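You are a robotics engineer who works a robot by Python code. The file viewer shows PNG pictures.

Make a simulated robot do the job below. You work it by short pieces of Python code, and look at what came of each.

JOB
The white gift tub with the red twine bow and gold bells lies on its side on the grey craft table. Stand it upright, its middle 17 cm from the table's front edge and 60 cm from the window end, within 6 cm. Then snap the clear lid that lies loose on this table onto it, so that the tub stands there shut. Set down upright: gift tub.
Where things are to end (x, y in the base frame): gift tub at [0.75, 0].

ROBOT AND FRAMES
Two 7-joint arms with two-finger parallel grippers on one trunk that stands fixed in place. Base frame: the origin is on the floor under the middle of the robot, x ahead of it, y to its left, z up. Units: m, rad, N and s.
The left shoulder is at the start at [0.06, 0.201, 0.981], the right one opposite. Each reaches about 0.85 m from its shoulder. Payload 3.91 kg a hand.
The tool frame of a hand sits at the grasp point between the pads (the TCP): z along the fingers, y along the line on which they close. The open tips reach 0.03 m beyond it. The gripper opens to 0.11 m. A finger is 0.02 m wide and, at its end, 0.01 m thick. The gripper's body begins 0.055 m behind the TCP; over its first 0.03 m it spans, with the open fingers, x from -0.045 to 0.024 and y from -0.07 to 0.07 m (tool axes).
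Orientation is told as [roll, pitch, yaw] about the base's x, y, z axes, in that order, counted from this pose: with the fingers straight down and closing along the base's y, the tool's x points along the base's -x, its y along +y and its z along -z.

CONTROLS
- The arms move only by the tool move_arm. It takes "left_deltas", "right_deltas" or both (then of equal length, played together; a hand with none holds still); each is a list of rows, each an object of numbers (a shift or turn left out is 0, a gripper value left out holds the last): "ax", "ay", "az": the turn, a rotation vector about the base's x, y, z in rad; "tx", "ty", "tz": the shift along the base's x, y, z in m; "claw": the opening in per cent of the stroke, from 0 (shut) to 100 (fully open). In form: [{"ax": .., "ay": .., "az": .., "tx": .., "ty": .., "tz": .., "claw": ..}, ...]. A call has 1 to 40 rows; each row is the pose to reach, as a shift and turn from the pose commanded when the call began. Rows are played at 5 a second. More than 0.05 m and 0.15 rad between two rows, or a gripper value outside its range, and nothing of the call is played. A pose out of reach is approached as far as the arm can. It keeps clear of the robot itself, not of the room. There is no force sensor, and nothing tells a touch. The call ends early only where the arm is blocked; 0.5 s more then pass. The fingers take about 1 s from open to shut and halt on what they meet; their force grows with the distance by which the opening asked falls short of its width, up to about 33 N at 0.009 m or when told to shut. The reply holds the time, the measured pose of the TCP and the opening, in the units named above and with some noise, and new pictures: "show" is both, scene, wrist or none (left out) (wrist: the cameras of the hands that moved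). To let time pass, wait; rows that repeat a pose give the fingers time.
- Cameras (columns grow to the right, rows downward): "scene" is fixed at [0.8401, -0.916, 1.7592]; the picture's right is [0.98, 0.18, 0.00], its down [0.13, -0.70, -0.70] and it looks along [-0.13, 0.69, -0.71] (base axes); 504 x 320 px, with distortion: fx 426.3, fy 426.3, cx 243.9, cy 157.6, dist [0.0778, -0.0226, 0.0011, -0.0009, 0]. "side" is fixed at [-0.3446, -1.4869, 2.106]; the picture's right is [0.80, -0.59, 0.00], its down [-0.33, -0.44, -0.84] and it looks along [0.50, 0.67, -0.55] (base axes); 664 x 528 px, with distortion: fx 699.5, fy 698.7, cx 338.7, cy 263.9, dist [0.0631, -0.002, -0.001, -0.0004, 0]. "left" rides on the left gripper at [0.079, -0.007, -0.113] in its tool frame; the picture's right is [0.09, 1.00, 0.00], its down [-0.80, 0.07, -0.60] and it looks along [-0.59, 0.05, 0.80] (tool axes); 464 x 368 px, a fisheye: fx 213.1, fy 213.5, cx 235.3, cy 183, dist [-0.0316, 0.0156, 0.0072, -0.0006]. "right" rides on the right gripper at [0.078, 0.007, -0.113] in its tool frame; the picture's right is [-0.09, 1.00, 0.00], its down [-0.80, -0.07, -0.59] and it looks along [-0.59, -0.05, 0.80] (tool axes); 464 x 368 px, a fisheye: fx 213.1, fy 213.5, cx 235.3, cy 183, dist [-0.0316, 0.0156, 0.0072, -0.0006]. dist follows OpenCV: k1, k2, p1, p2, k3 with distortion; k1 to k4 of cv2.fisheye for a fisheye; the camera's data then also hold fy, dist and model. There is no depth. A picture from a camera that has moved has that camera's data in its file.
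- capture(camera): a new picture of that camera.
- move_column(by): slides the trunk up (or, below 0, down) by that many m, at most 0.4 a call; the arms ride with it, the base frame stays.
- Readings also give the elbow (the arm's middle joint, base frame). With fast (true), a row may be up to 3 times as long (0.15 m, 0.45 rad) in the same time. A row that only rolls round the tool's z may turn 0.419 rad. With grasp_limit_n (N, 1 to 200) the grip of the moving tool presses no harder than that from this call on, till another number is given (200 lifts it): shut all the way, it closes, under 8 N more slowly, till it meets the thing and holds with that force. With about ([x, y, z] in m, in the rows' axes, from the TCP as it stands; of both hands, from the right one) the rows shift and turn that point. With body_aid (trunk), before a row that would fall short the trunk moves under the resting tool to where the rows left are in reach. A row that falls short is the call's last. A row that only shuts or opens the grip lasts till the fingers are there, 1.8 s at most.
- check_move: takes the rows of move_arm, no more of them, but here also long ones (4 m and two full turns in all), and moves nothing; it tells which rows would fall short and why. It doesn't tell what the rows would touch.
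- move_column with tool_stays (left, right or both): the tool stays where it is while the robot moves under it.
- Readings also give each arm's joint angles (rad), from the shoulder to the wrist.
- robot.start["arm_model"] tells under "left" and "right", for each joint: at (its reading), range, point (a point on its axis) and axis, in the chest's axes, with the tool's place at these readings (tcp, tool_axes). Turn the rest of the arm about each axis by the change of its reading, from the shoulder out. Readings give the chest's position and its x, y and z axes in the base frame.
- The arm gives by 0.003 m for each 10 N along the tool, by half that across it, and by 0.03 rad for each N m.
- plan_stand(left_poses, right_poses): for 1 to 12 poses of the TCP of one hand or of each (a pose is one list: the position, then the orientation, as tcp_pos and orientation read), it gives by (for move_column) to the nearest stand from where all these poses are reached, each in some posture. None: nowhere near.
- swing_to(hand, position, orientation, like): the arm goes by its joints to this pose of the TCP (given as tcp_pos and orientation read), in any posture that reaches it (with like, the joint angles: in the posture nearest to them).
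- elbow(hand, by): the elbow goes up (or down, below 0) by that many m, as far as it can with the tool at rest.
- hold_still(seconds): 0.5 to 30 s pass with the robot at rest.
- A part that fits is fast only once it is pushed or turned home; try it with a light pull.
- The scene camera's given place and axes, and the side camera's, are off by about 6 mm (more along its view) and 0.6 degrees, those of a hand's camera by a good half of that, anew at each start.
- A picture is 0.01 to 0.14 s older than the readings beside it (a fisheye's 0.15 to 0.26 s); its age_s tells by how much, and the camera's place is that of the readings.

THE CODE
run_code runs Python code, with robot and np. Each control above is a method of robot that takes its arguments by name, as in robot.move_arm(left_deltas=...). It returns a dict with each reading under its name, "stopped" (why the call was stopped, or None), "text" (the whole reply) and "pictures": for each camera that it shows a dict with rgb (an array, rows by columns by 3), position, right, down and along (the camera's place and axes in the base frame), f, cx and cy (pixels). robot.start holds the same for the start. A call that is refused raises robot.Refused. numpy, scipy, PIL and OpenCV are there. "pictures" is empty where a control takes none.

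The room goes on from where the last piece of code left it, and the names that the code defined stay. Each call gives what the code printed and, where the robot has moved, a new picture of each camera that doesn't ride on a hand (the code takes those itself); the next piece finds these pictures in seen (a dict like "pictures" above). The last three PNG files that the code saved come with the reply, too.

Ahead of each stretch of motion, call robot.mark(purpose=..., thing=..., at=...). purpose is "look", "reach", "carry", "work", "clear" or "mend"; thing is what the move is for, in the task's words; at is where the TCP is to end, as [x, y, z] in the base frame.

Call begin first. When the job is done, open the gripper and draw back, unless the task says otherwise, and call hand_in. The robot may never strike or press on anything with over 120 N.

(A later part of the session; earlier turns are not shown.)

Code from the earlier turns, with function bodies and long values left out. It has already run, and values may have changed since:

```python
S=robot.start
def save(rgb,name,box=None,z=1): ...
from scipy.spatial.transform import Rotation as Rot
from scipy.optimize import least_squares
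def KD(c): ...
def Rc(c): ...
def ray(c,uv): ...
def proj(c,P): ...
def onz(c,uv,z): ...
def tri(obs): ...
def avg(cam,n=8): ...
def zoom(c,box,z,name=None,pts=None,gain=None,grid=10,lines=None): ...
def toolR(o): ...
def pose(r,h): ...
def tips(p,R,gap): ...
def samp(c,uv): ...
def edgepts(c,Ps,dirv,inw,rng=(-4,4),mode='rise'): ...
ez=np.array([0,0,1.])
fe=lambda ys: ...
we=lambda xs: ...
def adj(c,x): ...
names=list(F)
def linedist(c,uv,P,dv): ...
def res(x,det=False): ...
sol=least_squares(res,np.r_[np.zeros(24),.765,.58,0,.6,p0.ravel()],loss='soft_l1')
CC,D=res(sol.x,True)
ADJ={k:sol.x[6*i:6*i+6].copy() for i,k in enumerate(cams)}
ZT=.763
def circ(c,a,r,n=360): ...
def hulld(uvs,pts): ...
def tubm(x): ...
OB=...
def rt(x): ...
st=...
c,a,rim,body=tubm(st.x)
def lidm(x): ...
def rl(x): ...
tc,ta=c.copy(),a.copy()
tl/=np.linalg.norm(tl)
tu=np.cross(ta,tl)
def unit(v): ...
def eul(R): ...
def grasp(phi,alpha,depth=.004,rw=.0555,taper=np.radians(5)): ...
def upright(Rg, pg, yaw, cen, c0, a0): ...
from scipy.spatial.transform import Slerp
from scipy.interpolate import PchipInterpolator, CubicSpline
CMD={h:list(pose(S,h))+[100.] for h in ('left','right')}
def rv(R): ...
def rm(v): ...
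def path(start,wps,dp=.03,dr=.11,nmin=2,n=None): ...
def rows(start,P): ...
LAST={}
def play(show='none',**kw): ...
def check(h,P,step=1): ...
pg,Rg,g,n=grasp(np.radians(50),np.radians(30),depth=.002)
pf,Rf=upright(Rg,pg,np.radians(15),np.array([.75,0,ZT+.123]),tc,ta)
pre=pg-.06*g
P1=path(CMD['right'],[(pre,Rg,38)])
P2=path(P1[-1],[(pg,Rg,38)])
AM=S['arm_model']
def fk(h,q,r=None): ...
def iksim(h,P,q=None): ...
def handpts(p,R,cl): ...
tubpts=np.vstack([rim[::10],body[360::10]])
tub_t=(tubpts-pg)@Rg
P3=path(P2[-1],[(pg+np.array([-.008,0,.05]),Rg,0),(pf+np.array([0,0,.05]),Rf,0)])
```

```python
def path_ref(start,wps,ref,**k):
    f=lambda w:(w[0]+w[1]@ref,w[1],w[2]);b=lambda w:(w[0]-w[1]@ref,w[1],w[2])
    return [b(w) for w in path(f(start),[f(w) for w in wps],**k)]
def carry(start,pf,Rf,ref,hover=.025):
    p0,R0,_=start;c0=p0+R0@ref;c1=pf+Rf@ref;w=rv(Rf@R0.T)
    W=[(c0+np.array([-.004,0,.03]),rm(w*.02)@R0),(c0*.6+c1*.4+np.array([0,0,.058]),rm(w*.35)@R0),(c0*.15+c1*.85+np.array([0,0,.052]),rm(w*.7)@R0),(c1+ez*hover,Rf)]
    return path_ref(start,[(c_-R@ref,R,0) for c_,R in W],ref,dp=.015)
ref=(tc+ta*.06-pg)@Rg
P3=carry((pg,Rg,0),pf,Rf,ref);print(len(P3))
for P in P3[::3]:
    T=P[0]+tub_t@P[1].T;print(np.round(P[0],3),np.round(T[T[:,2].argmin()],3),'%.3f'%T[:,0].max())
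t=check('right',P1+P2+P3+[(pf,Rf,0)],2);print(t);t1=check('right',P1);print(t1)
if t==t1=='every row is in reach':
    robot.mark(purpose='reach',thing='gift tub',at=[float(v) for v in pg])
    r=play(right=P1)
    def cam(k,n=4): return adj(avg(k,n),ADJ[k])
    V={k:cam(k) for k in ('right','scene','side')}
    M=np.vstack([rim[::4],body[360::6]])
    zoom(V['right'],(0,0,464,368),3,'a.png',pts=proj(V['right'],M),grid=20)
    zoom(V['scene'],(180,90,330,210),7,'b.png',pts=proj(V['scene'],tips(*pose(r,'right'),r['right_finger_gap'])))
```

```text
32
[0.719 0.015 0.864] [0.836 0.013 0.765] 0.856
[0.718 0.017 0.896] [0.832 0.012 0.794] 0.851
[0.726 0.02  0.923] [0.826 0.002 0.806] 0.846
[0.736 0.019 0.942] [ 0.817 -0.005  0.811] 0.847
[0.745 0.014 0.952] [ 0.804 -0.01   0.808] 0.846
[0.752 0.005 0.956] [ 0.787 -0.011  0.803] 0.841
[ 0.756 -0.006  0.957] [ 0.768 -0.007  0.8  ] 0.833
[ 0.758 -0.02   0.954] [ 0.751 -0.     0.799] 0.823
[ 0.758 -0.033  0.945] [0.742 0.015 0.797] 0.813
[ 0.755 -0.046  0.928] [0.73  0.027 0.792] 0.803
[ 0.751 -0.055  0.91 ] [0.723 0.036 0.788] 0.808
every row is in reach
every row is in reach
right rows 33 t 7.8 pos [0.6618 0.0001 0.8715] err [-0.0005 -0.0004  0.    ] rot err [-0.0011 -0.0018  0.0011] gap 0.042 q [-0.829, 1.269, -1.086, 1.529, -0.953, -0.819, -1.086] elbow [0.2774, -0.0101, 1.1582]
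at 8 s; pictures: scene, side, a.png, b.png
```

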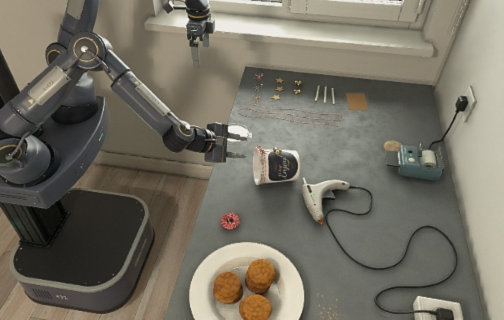

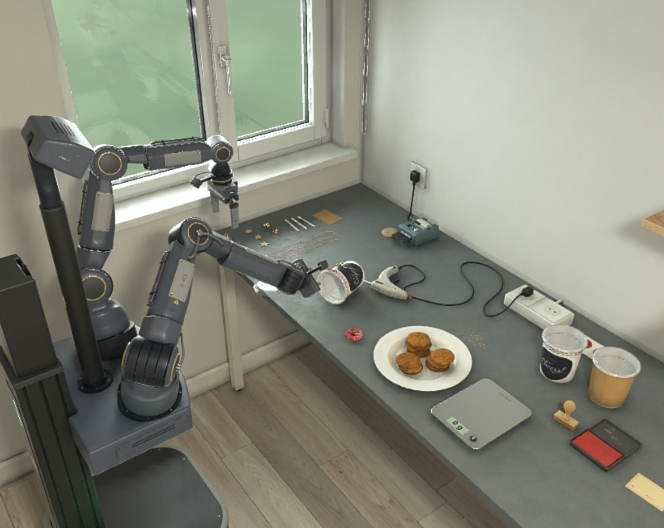

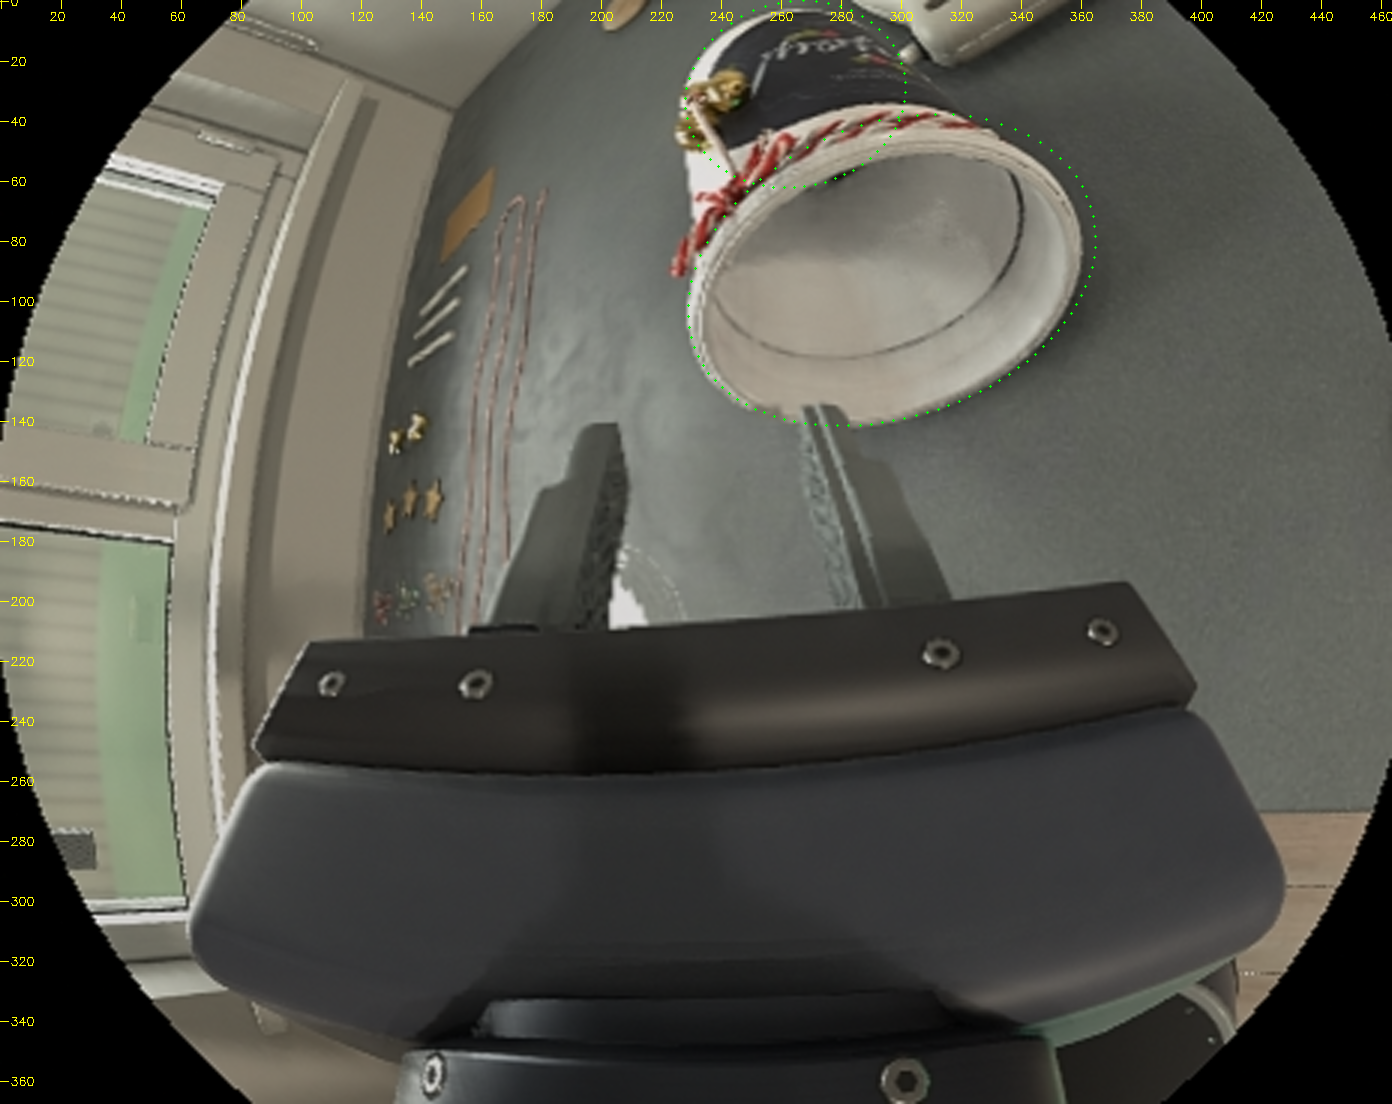

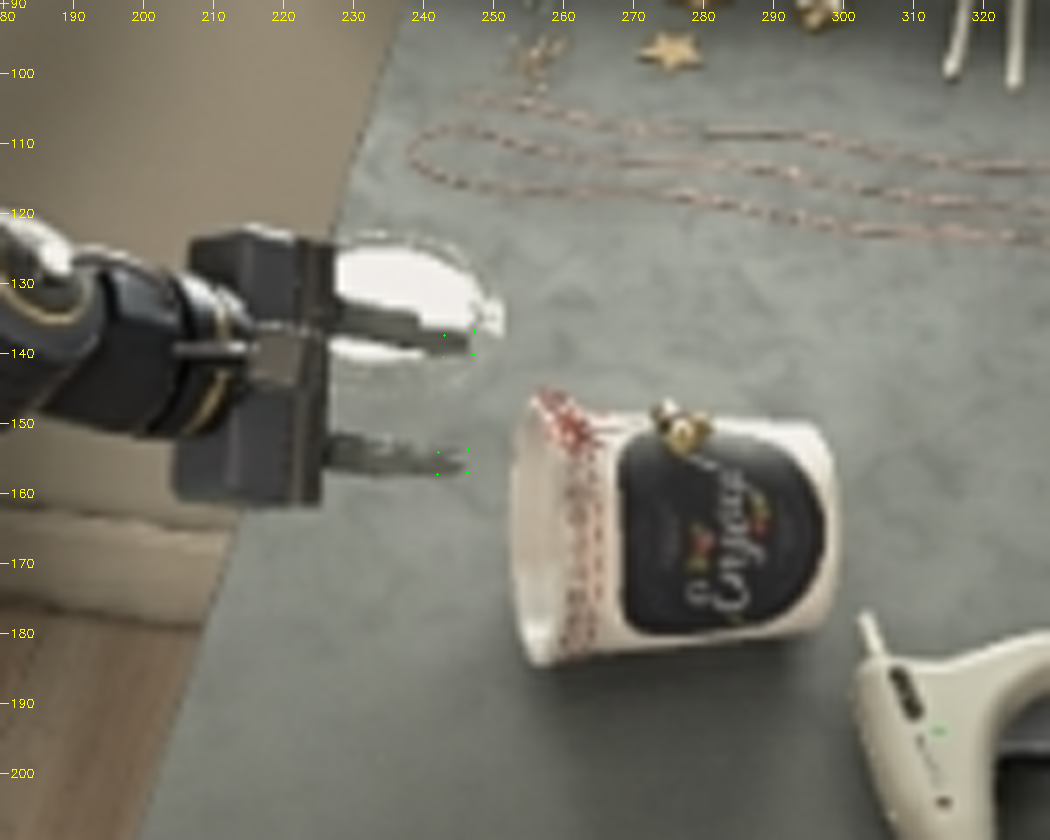

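```python
V1=V;r1=r;RAW1=avg('right',6)
PF=dict(zip(names,sol.x[28:].reshape(-1,3)))
zoom(V['right'],(215,0,370,150),8,'a.png')
zoom(V['right'],(115,50,235,215),7,'b.png',pts=proj(V['right'],np.array(list(PF.values()))))
zoom(V['side'],(305,250,385,315),14,'c.png',pts=proj(V['side'],M))
```

```text
at 8 s; pictures: a.png, b.png, c.png
```

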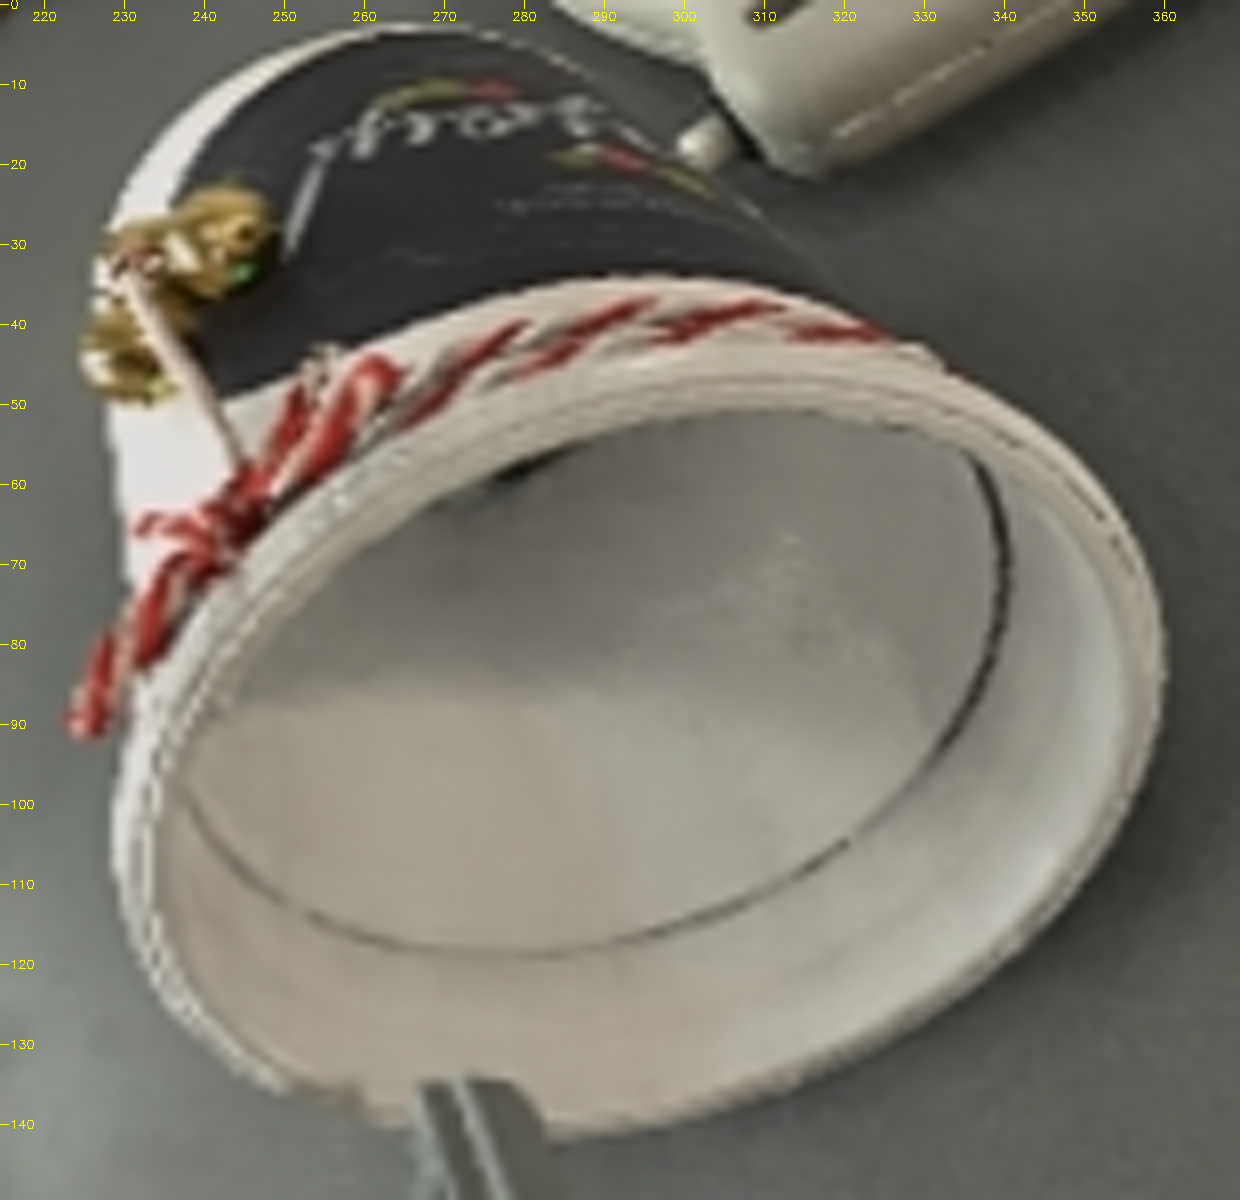

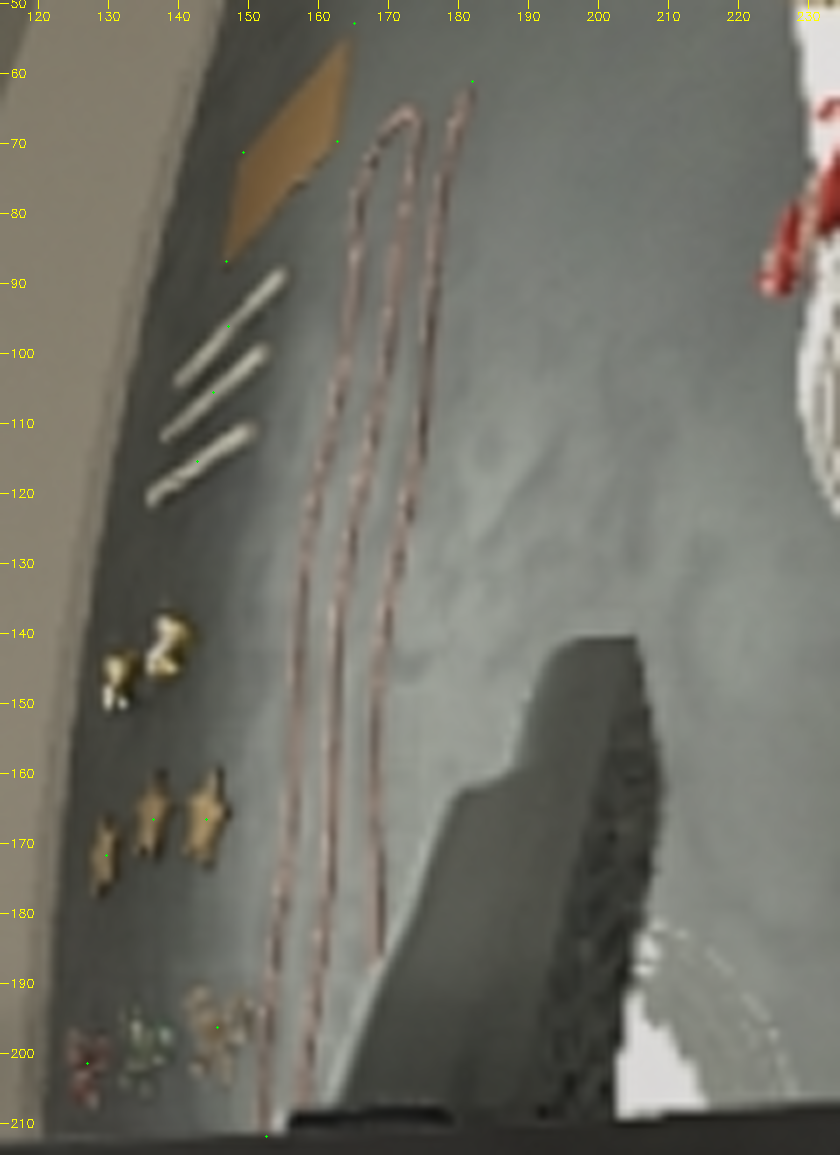

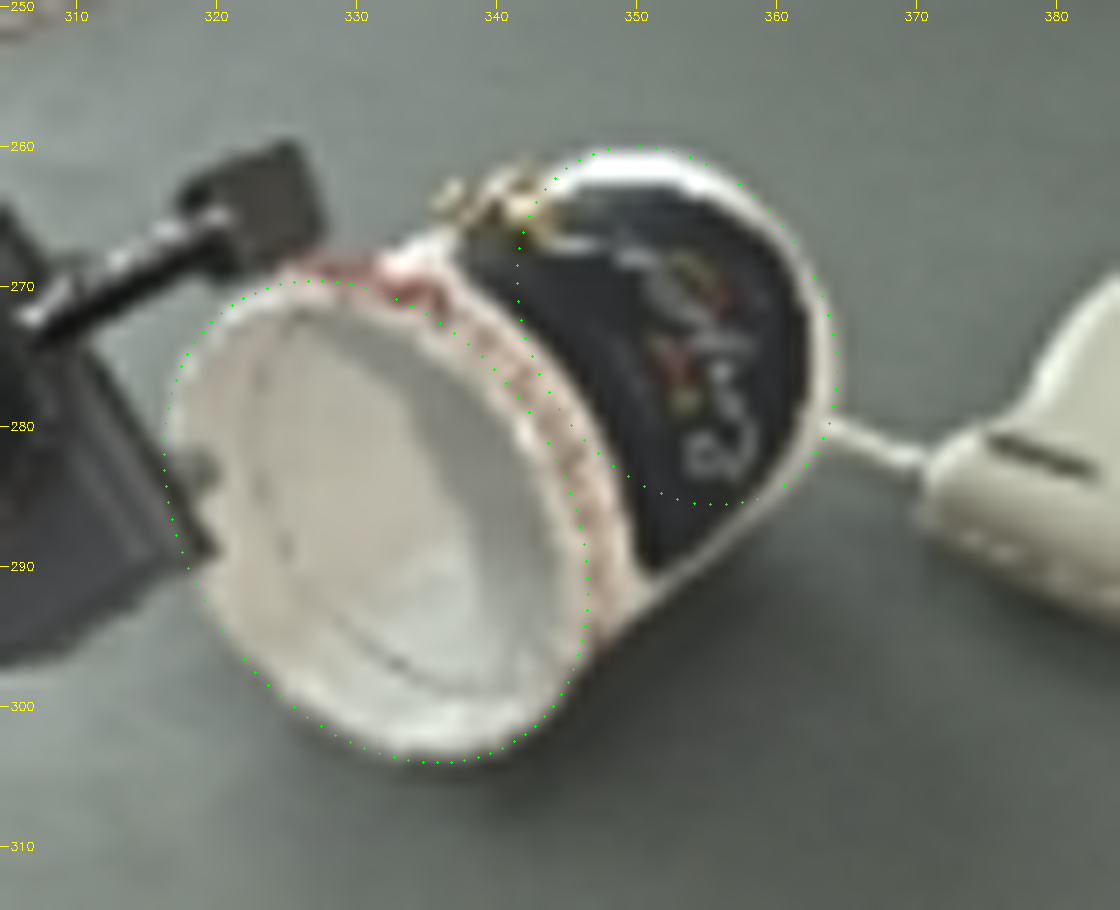

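```python
def torus(c,a,R,rt_=.002): return np.vstack([circ(c+a*rt_*(1-np.cos(t)),a,R-rt_+rt_*np.sin(t),240) for t in np.linspace(0,np.pi,5)])
def tubm2(x):
    c=x[:3];a=np.array([np.cos(x[3])*np.cos(x[4]),np.sin(x[3])*np.cos(x[4]),np.sin(x[4])])
    return c,a,torus(c,a,x[5]),np.vstack([circ(c,a,x[6]),circ(c+a*x[8],a,x[7])]),circ(c+a*.001,a,x[10])
hr=[(228.2,106),(229.5,116),(233,124),(240,131.5),(248,136),(290,141.3),(305,138.5),(320,132.3),(335,123),(348,110.5),(357,96),(360,83),(358,71),(351,59.5),(340,50),(333,46.3)]
hb=[(228,25),(232,17.5),(240,9.7),(250,4.4),(262,2.2),(275,3.2),(285,7.6),(298,17.3),(309,26),(228,52),(230,66)]
hi=[(233.5,108),(235.5,99),(245,86),(257,72),(270,62),(285,54.3),(300,51),(312,50.6),(325,52.8),(336,56.6),(346,64),(353,74),(355.5,86)]
def rt2(x):
    c,a,rim,body,inn=tubm2(x);r=[]
    for k,(p1,p2) in OB.items(): r+=list(hulld(proj(CC[k],rim),p1)+x[9])+list(hulld(proj(CC[k],body),p2)+x[9])
    k=V1['right'];r+=list(hulld(proj(k,rim),hr))+list(hulld(proj(k,body),hb))+list(.5*hulld(proj(k,inn),hi))
    r+=[(rim[:,2].min()-ZT)/.002,(body[360:,2].min()-ZT)/.002,x[9]/.5]
    return np.array(r)
def fit(f,x0,h=2e-4,**k):
    n=len(x0);return least_squares(f,x0,jac=lambda x:np.array([(f(x+d)-f(x-d))/(2*h) for d in np.eye(n)*h]).T,x_scale='jac',**k)
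st2=fit(rt2,np.r_[st.x,0.1,.053])
print(st2.x,np.round(st2.fun,1));c2,a2,rim2,body2,inn2=tubm2(st2.x);print(c2,a2,c2+a2*st2.x[8],c2-tc)
M=np.vstack([rim2[::3],body2[360::4],inn2[::4]])
zoom(V1['right'],(215,0,370,150),7,'a.png',pts=proj(V1['right'],M))
```

```text
[ 0.7241 -0.02    0.8191  0.3094 -0.0979  0.0583  0.0552  0.0451  0.1242  0.2248  0.0525] [ 0.1 -0.1 -0.2 -0.1 -0.3 -0.3 -0.  -0.4 -0.5 -0.6 -0.7  0.8  0.1  0.3  0.2  0.1  0.1  0.1  0.1  1.2  0.9  0.1 -0.1 -0.4 -0.2  0.9  0.4  0.2 -0.1 -0.5 -0.5 -0.3 -0.7
 -0.5  0.1 -0.2 -0.7 -0.7 -0.1 -0.2 -0.6 -0.1  0.4  0.8  0.6  0.1  0.2  0.5 -0.1 -0.6 -0.5 -0.6 -0.4 -0.2  0.4  0.5  0.7 -0.1 -0.8  0.2  1.1 -1.1 -0.6  1.1  0.9  0.4
 -0.2 -0.2 -0.1  0.1 -0.   0.  -0.2 -0.4 -1.1 -0.5  0.4]
[ 0.7241 -0.02    0.8191] [ 0.948   0.303  -0.0977] [0.8419 0.0177 0.807 ] [-0.0012  0.0037 -0.0025]
at 8 s; pictures: a.png
```

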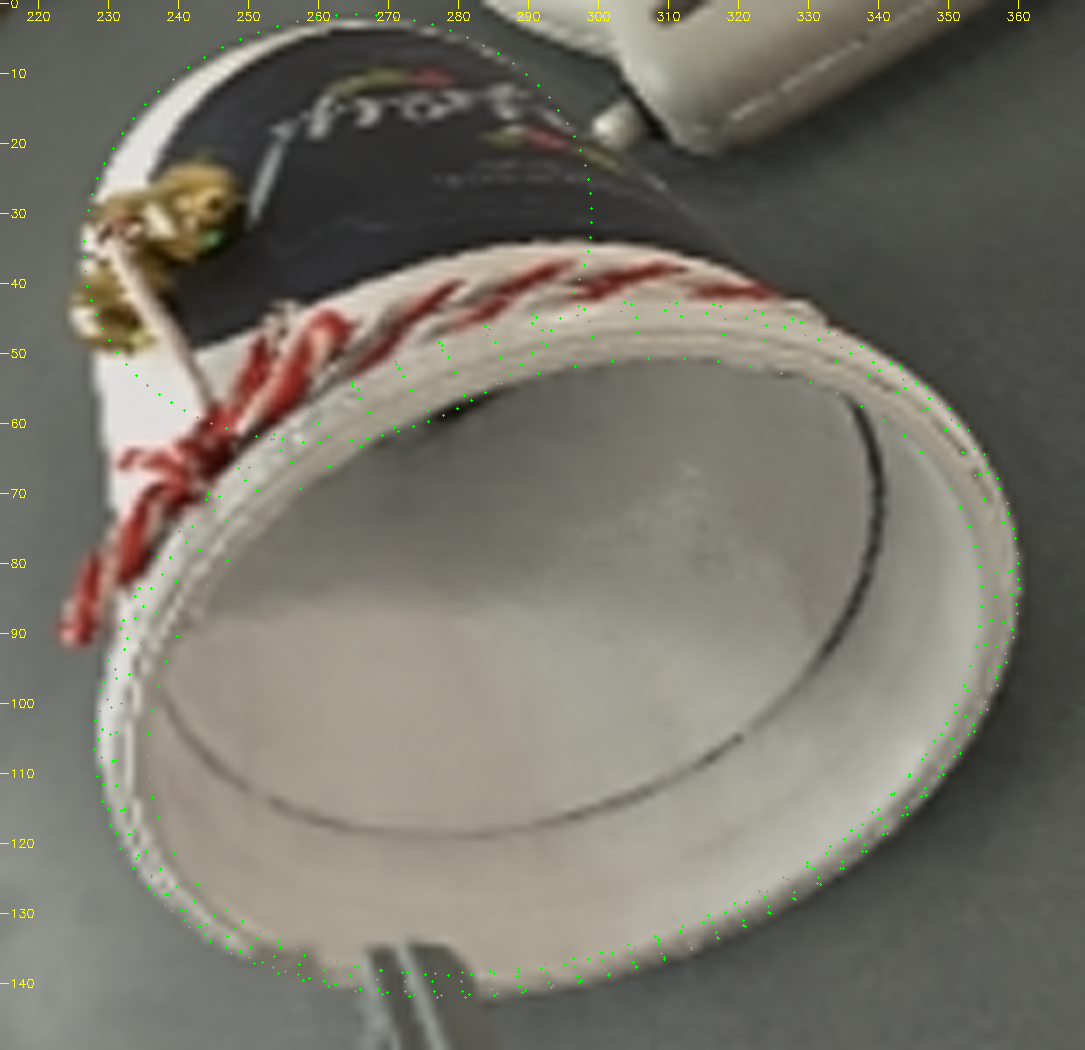

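```python
tc,ta=c2.copy(),a2.copy();tl=unit(np.cross(ez,ta));tu=np.cross(ta,tl);TH=.124
pg,Rg,g,n=grasp(np.radians(52),np.radians(30),depth=.002,rw=.0545)
print(pg,pg-CMD['right'][0],rv(Rg@CMD['right'][1].T))
robot.mark(purpose='reach',thing='gift tub',at=[float(v) for v in pg])
P=path(CMD['right'],[(pg,Rg,34)],n=6)
r=play(right=P+[(pg,Rg,0)],grasp_limit_n=20)
V={k:cam(k) for k in ('right','scene','side')}
zoom(V['right'],(120,20,420,250),4,'a.png',pts=proj(V['right'],M),grid=20)
zoom(V['scene'],(210,110,320,200),9,'b.png',pts=proj(V['scene'],M[::5]))
```

```text
[0.7177 0.019  0.8569] [ 0.0554  0.0185 -0.0145] [-0.028  -0.0263 -0.0022]
right rows 7 t 11.6 pos [0.7179 0.0194 0.8571] err [0.0002 0.0004 0.0002] rot err [-0.0015 -0.0034 -0.0045] gap 0.0087 q [-0.73, 1.379, -1.07, 1.264, -0.995, -0.723, -0.974] elbow [0.308, -0.0144, 1.1177]
at 12 s; pictures: scene, side, a.png, b.png
```

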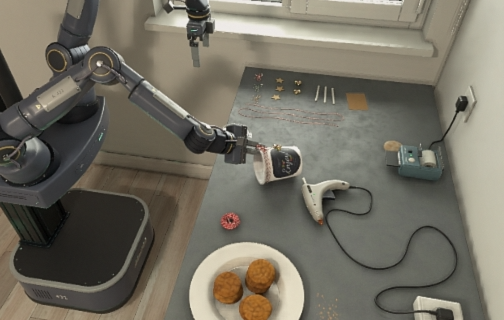

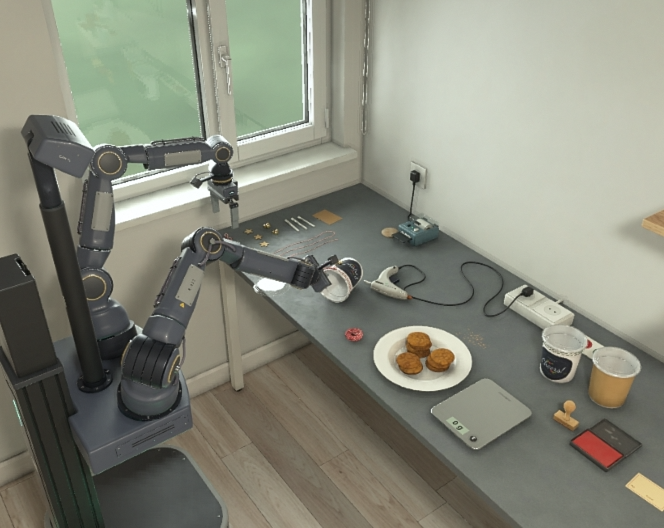

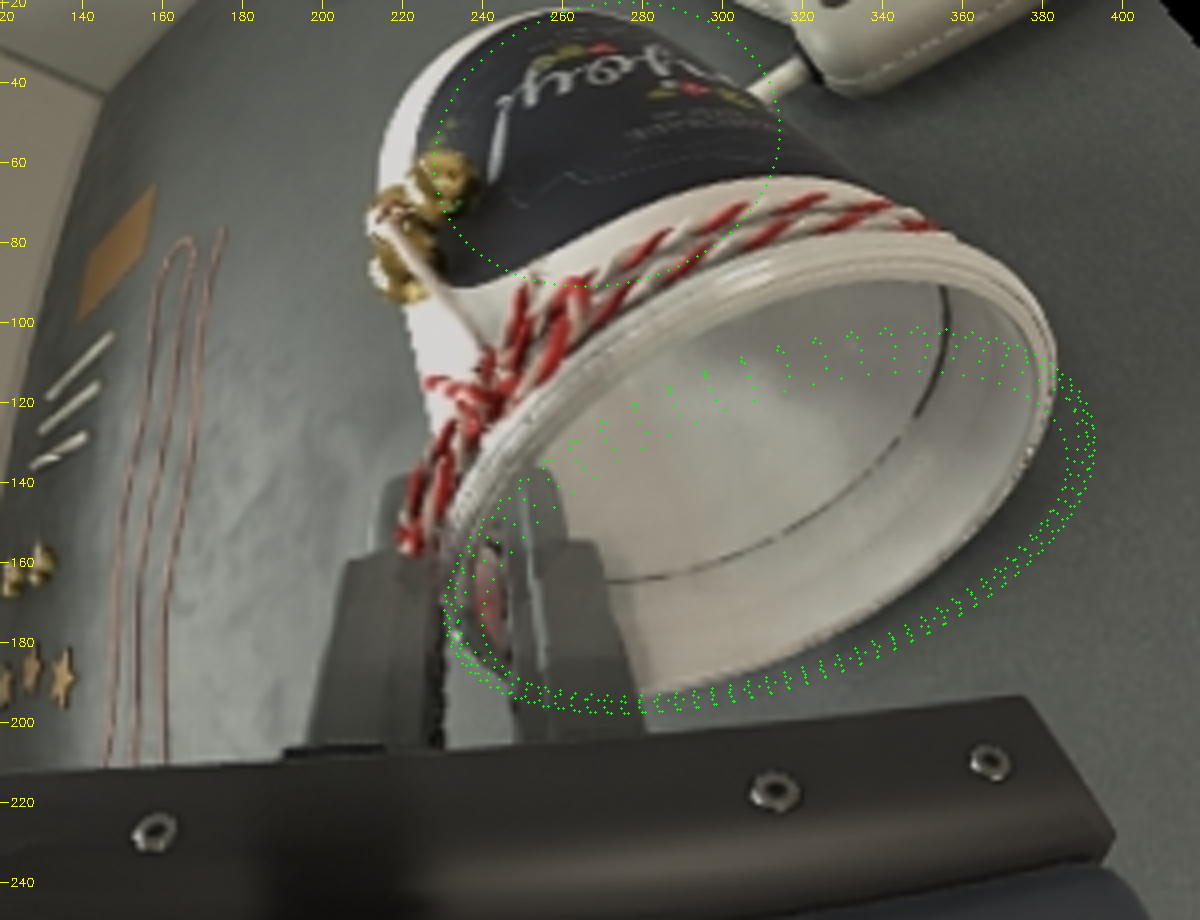

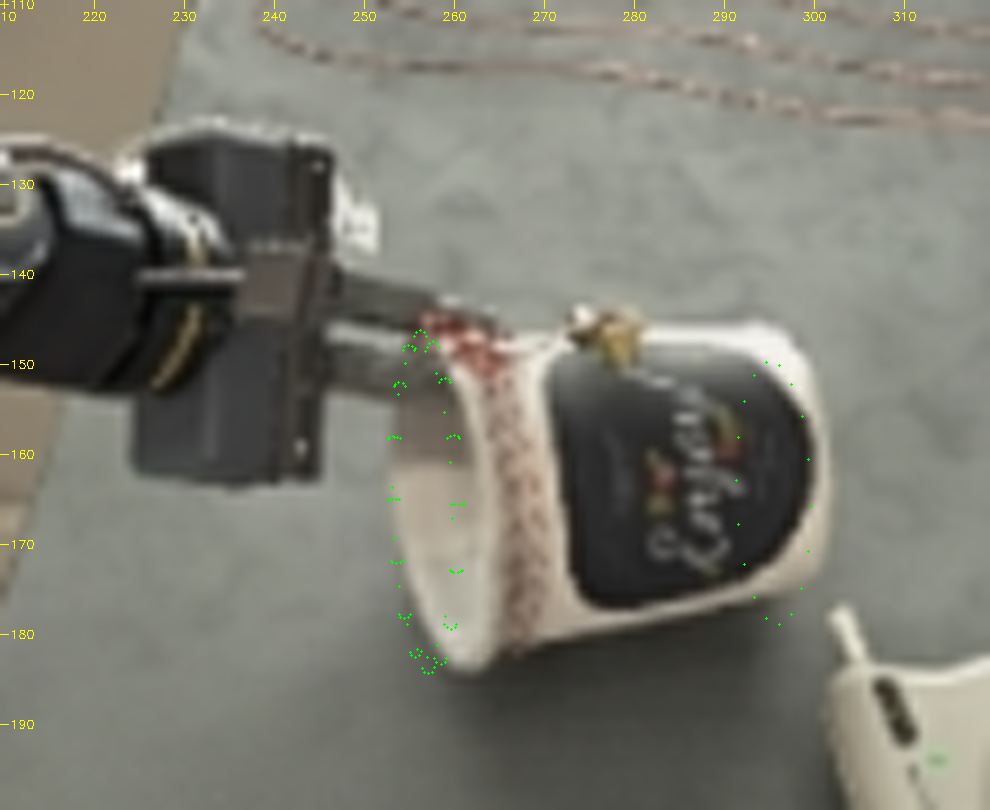

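```python
hr=[(383.9,109.6),(379.6,94.6),(369.6,84.1),(379.6,128.4),(364.6,149.6),(339.6,170.9),(309.6,187.1),(284.6,193.4),(231.4,154.6)]
hb=[(214.1,62.1),(218.4,44.6),(229.6,31.6),(244.6,23.4),(259.6,21.4),(279.6,25.9),(307.1,42.6),(332.1,62.6),(222.1,104.6),(227.1,122.1)]
hi=[(254.6,134.6),(269.6,118.4),(294.6,102.1),(319.6,92.6),(344.6,89.6),(364.6,93.9),(377.1,109.6)]
sr=[(252.8,160),(254,170),(256.8,179),(259.5,183.4),(262,184.3)];sb=[(272,180.5),(285,177.8),(295,175.6),(300.5,172.5),(302,163),(300.5,152),(297,146.5),(290,145.3)]
SH=st2.x[5:].copy()
def tubm3(c,a): return torus(c,a,SH[0]),np.vstack([circ(c,a,SH[1]),circ(c+a*SH[3],a,SH[2])]),circ(c+a*.001,a,SH[5])
def tubfit(c0,a0,obs):
    u=unit(np.cross(a0,[.3,.5,.2]));v=np.cross(a0,u)
    mk=lambda x:(c0+x[:3],unit(a0+x[3]*u+x[4]*v))
    def f(x):
        m=tubm3(*mk(x));return np.concatenate([hulld(proj(k,m[i]),p)*w for k,i,p,w in obs])
    s=fit(f,np.zeros(5));print(np.round(s.fun,1));return mk(s.x)
c3,a3=tubfit(tc,ta,[(V['right'],0,hr,1),(V['right'],1,hb,1),(V['right'],2,hi,.5),(V['scene'],0,sr,1),(V['scene'],1,sb,1)])
print(c3,a3,np.degrees(np.arccos(a3@ta)))
m=tubm3(c3,a3);print('low',m[0][:,2].min(),m[1][360:,2].min())
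M=np.vstack([m[0][::3],m[1][360::4],m[2][::4]])
zoom(V['right'],(190,10,400,220),5,'a.png',pts=proj(V['right'],M),grid=20)
pm,Rm=pose(r,'right');c_t=(c3-pm)@Rm;a_t=a3@Rm;print(c_t,a_t)
pf,Rf=upright(CMD['right'][1],CMD['right'][0],np.radians(15),np.array([.75,0,ZT+TH]),CMD['right'][0]+CMD['right'][1]@c_t,CMD['right'][1]@a_t)
print(pf,Rf.T,pf-.205*Rf[:,2])
ref=c_t+a_t*.06;tub_t=(np.vstack([m[0][::30],m[1][360::10]])-pm)@Rm
P3=carry(CMD['right'],pf,Rf,ref,hover=.015);print(len(P3))
for P,o in list(zip(P3,iksim('right',P3)))[1::3]:
    T=P[0]+tub_t@P[1].T;print(np.round(P[0],3),np.round(T[T[:,2].argmin()],3),'%.3f'%T[:,0].max(),np.round(o[0],2))
print(check('right',P3+[(pf,Rf,0)]))
```

```text
[ 0.5  0.5 -0.1  0.5  0.8  0.2 -0.9 -0.5 -0.2  0.1 -0.6 -0.5 -0.3  0.6  0.6 -1.8 -0.6  0.1  1.4  0.  -0.4 -0.2  0.2  0.6  0.5  0.4 -0.7 -0.8 -0.8 -0.7 -0.3  0.1 -0.3
 -0.5  0.6  0.7  0.1  0.3 -0.3]
[ 0.7332 -0.0202  0.8217] [ 0.8988  0.431  -0.0794] 7.935037789294582
low 0.7634116178520275 0.7668415960823366
[0.004  0.0542 0.0102] [ 0.4225 -0.2066  0.8825]
[ 0.7412 -0.0546  0.8865] [[-0.8795  0.2192 -0.4225]
 [ 0.142   0.9681  0.2066]
 [ 0.4543  0.1217 -0.8825]] [ 0.6481 -0.0795  1.0674]
35
[0.717 0.02  0.868] [ 0.728 -0.02   0.774] 0.863 [-0.74  1.36 -1.07  1.26 -1.03 -0.71 -0.92]
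[0.717 0.023 0.9  ] [ 0.719 -0.007  0.802] 0.857 [-0.78  1.3  -1.06  1.27 -1.1  -0.63 -0.7 ]
[0.723 0.027 0.924] [0.834 0.011 0.813] 0.850 [-0.81  1.25 -1.02  1.25 -1.23 -0.49 -0.31]
[0.731 0.026 0.941] [0.826 0.001 0.817] 0.849 [-0.82  1.24 -1.02  1.19 -1.49 -0.39  0.24]
[0.739 0.021 0.951] [ 0.814 -0.007  0.813] 0.849 [-0.85  1.3  -1.16  1.11 -1.72 -0.44  0.87]
[0.745 0.013 0.956] [ 0.797 -0.011  0.808] 0.845 [-0.86  1.37 -1.31  1.03 -1.84 -0.56  1.4 ]
[0.749 0.002 0.958] [ 0.778 -0.011  0.803] 0.838 [-0.83  1.41 -1.42  0.95 -1.9  -0.69  1.84]
[ 0.751 -0.011  0.958] [ 0.765 -0.001  0.8  ] 0.828 [-0.78  1.43 -1.49  0.86 -1.94 -0.82  2.21]
[ 0.751 -0.025  0.953] [0.749 0.007 0.797] 0.819 [-0.72  1.43 -1.52  0.77 -1.95 -0.95  2.53]
[ 0.749 -0.038  0.937] [0.736 0.018 0.791] 0.808 [-0.66  1.43 -1.52  0.73 -1.93 -1.03  2.81]
[ 0.744 -0.05   0.914] [0.733 0.034 0.782] 0.805 [-0.61  1.44 -1.49  0.72 -1.89 -1.09  3.05]
[ 0.741 -0.055  0.902] [0.727 0.039 0.778] 0.807 [-0.59  1.44 -1.48  0.72 -1.87 -1.11  3.16]
every row is in reach
at 12 s; pictures: scene, side, a.png
```

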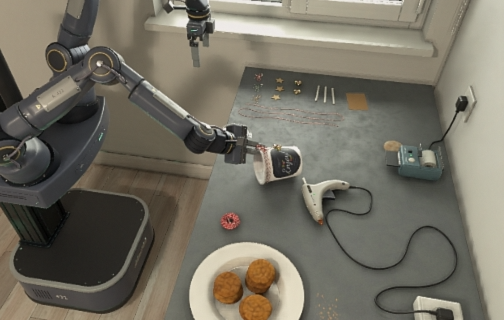

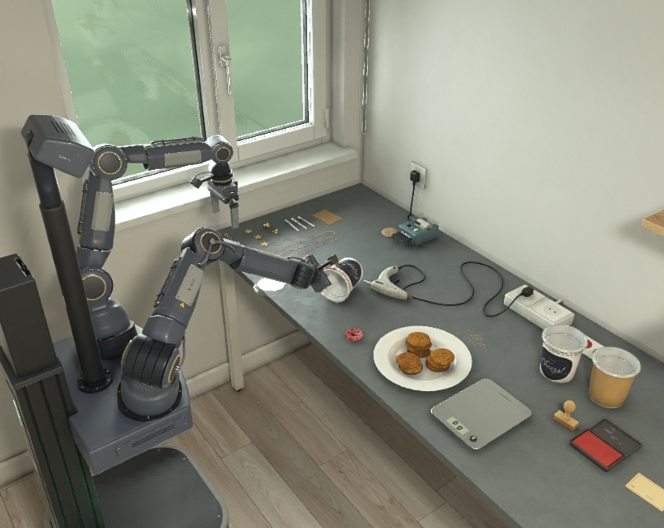

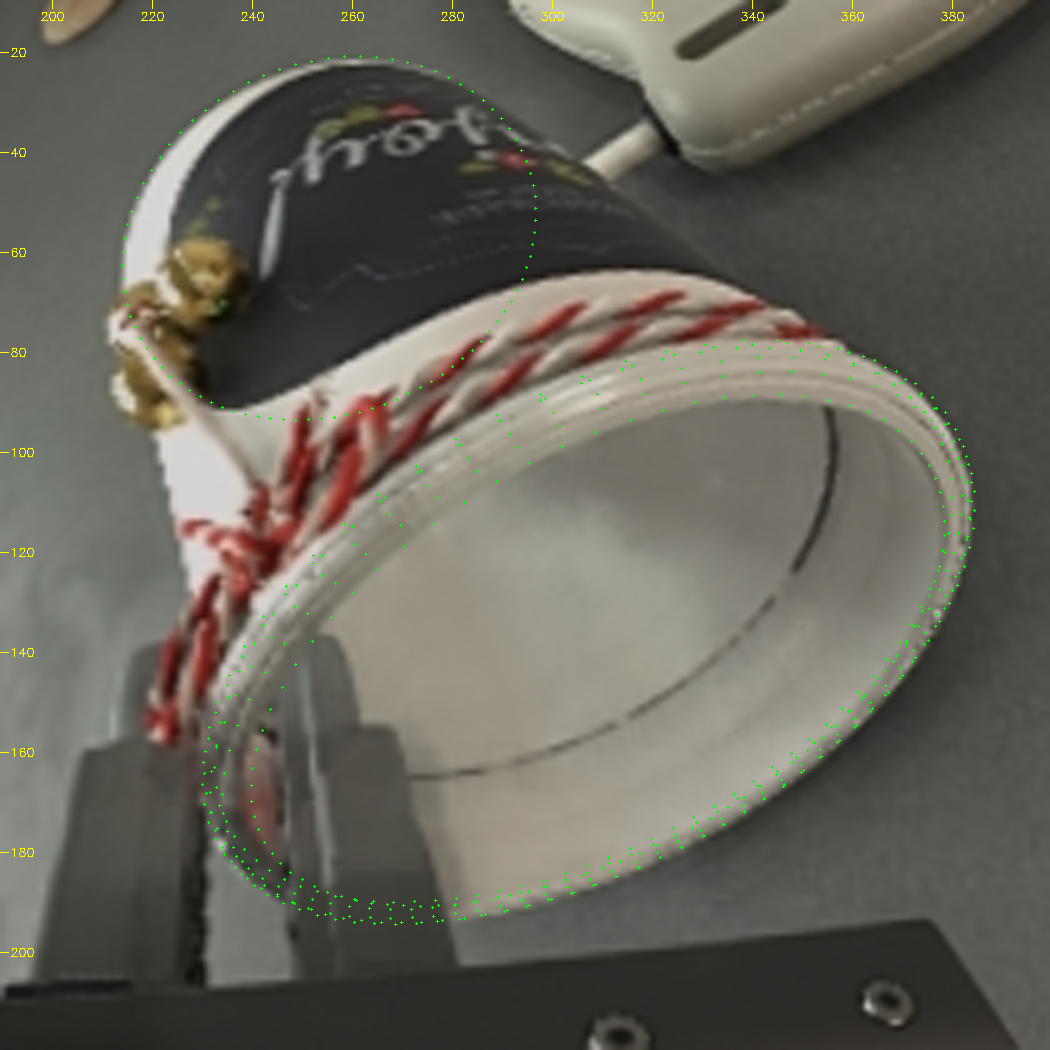

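```python
for yw in (25,32,40):
    pf,Rf=upright(CMD['right'][1],CMD['right'][0],np.radians(yw),np.array([.75,0,ZT+TH]),CMD['right'][0]+CMD['right'][1]@c_t,CMD['right'][1]@a_t)
    P3=carry(CMD['right'],pf,Rf,ref,hover=.015);o=iksim('right',P3)
    print(yw,len(P3),pf,np.round(o[-1][0],2),o[-1][1],min(x[0][3] for x in o),min((P[0]+tub_t@P[1].T)[:,2].min() for P in P3[4:]),check('right',P3+[(pf,Rf,0)]))
```

```text
25 34 [ 0.7508 -0.0553  0.8865] [-0.51  1.43 -1.43  0.61 -1.85 -1.16  3.  ] [ 0.3531 -0.0642  1.0822] 0.604328391365997 0.777770967356052 every row is in reach
32 33 [ 0.7576 -0.0548  0.8865] [-0.43  1.43 -1.4   0.49 -1.83 -1.2   2.92] [ 0.3646 -0.0854  1.0746] 0.48811994989486207 0.777770967356052 every row is in reach
40 32 [ 0.7651 -0.0532  0.8865] [-0.31  1.44 -1.38  0.27 -1.83 -1.27  2.88] [ 0.3803 -0.1201  1.057 ] 0.26887410928014055 0.7777709673560521 every row is in reach
at 12 s; pictures: scene, side
```

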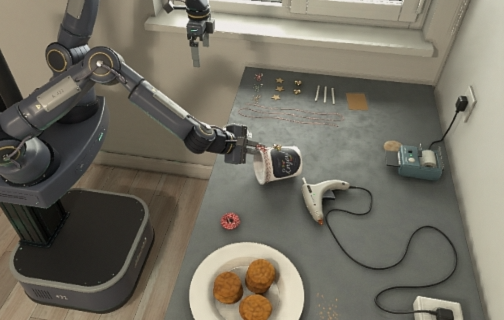

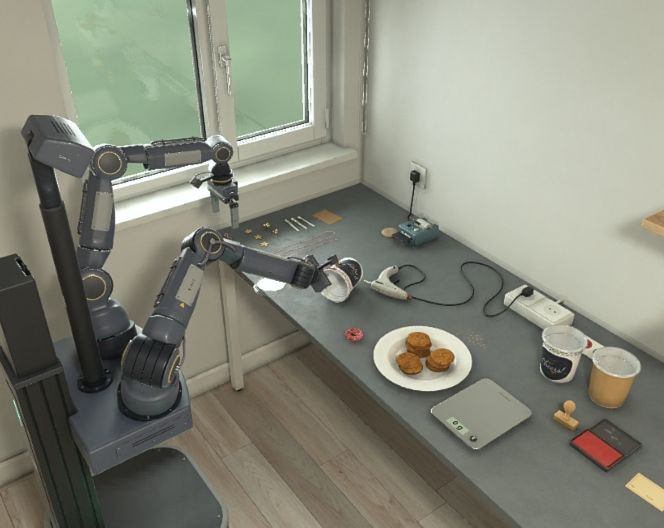

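```python
GOAL=np.array([.746,0,ZT+TH])
pf,Rf=upright(CMD['right'][1],CMD['right'][0],np.radians(27),GOAL,CMD['right'][0]+CMD['right'][1]@c_t,CMD['right'][1]@a_t)
P3=carry(CMD['right'],pf,Rf,ref,hover=.015)
t=check('right',P3+[(pf,Rf,0)]);print(t)
assert t=='every row is in reach'
robot.mark(purpose='carry',thing='gift tub',at=[float(v) for v in pf])
r=play(right=P3)
V={k:cam(k) for k in ('right','scene','side')}
pm,Rm=pose(r,'right');c4=pm+Rm@c_t;a4=Rm@a_t;print(c4,a4)
m=tubm3(c4,a4);M=np.vstack([m[0][::3],m[1][360::4],m[2][::4]])
zoom(V['right'],(190,10,400,220),5,'a.png',pts=proj(V['right'],M),grid=20)
zoom(V['scene'],(225,115,320,200),10,'b.png',pts=proj(V['scene'],M[::3]))
zoom(V['side'],(295,240,385,320),10,'c.png',pts=proj(V['side'],M[::3]))
```

```text
every row is in reach
right rows 34 t 19.2 pos [ 0.7487 -0.0549  0.9011] err [-0.0001  0.0003 -0.0004] rot err [ 0.0054 -0.002   0.0003] gap 0.0086 q [-0.518, 1.419, -1.421, 0.639, -1.838, -1.159, 2.946] elbow [0.3505, -0.063, 1.0866]
[0.7459 0.0003 0.9019] [ 0.002   0.0054 -1.    ]
at 19 s; pictures: scene, side, a.png, b.png, c.png
```

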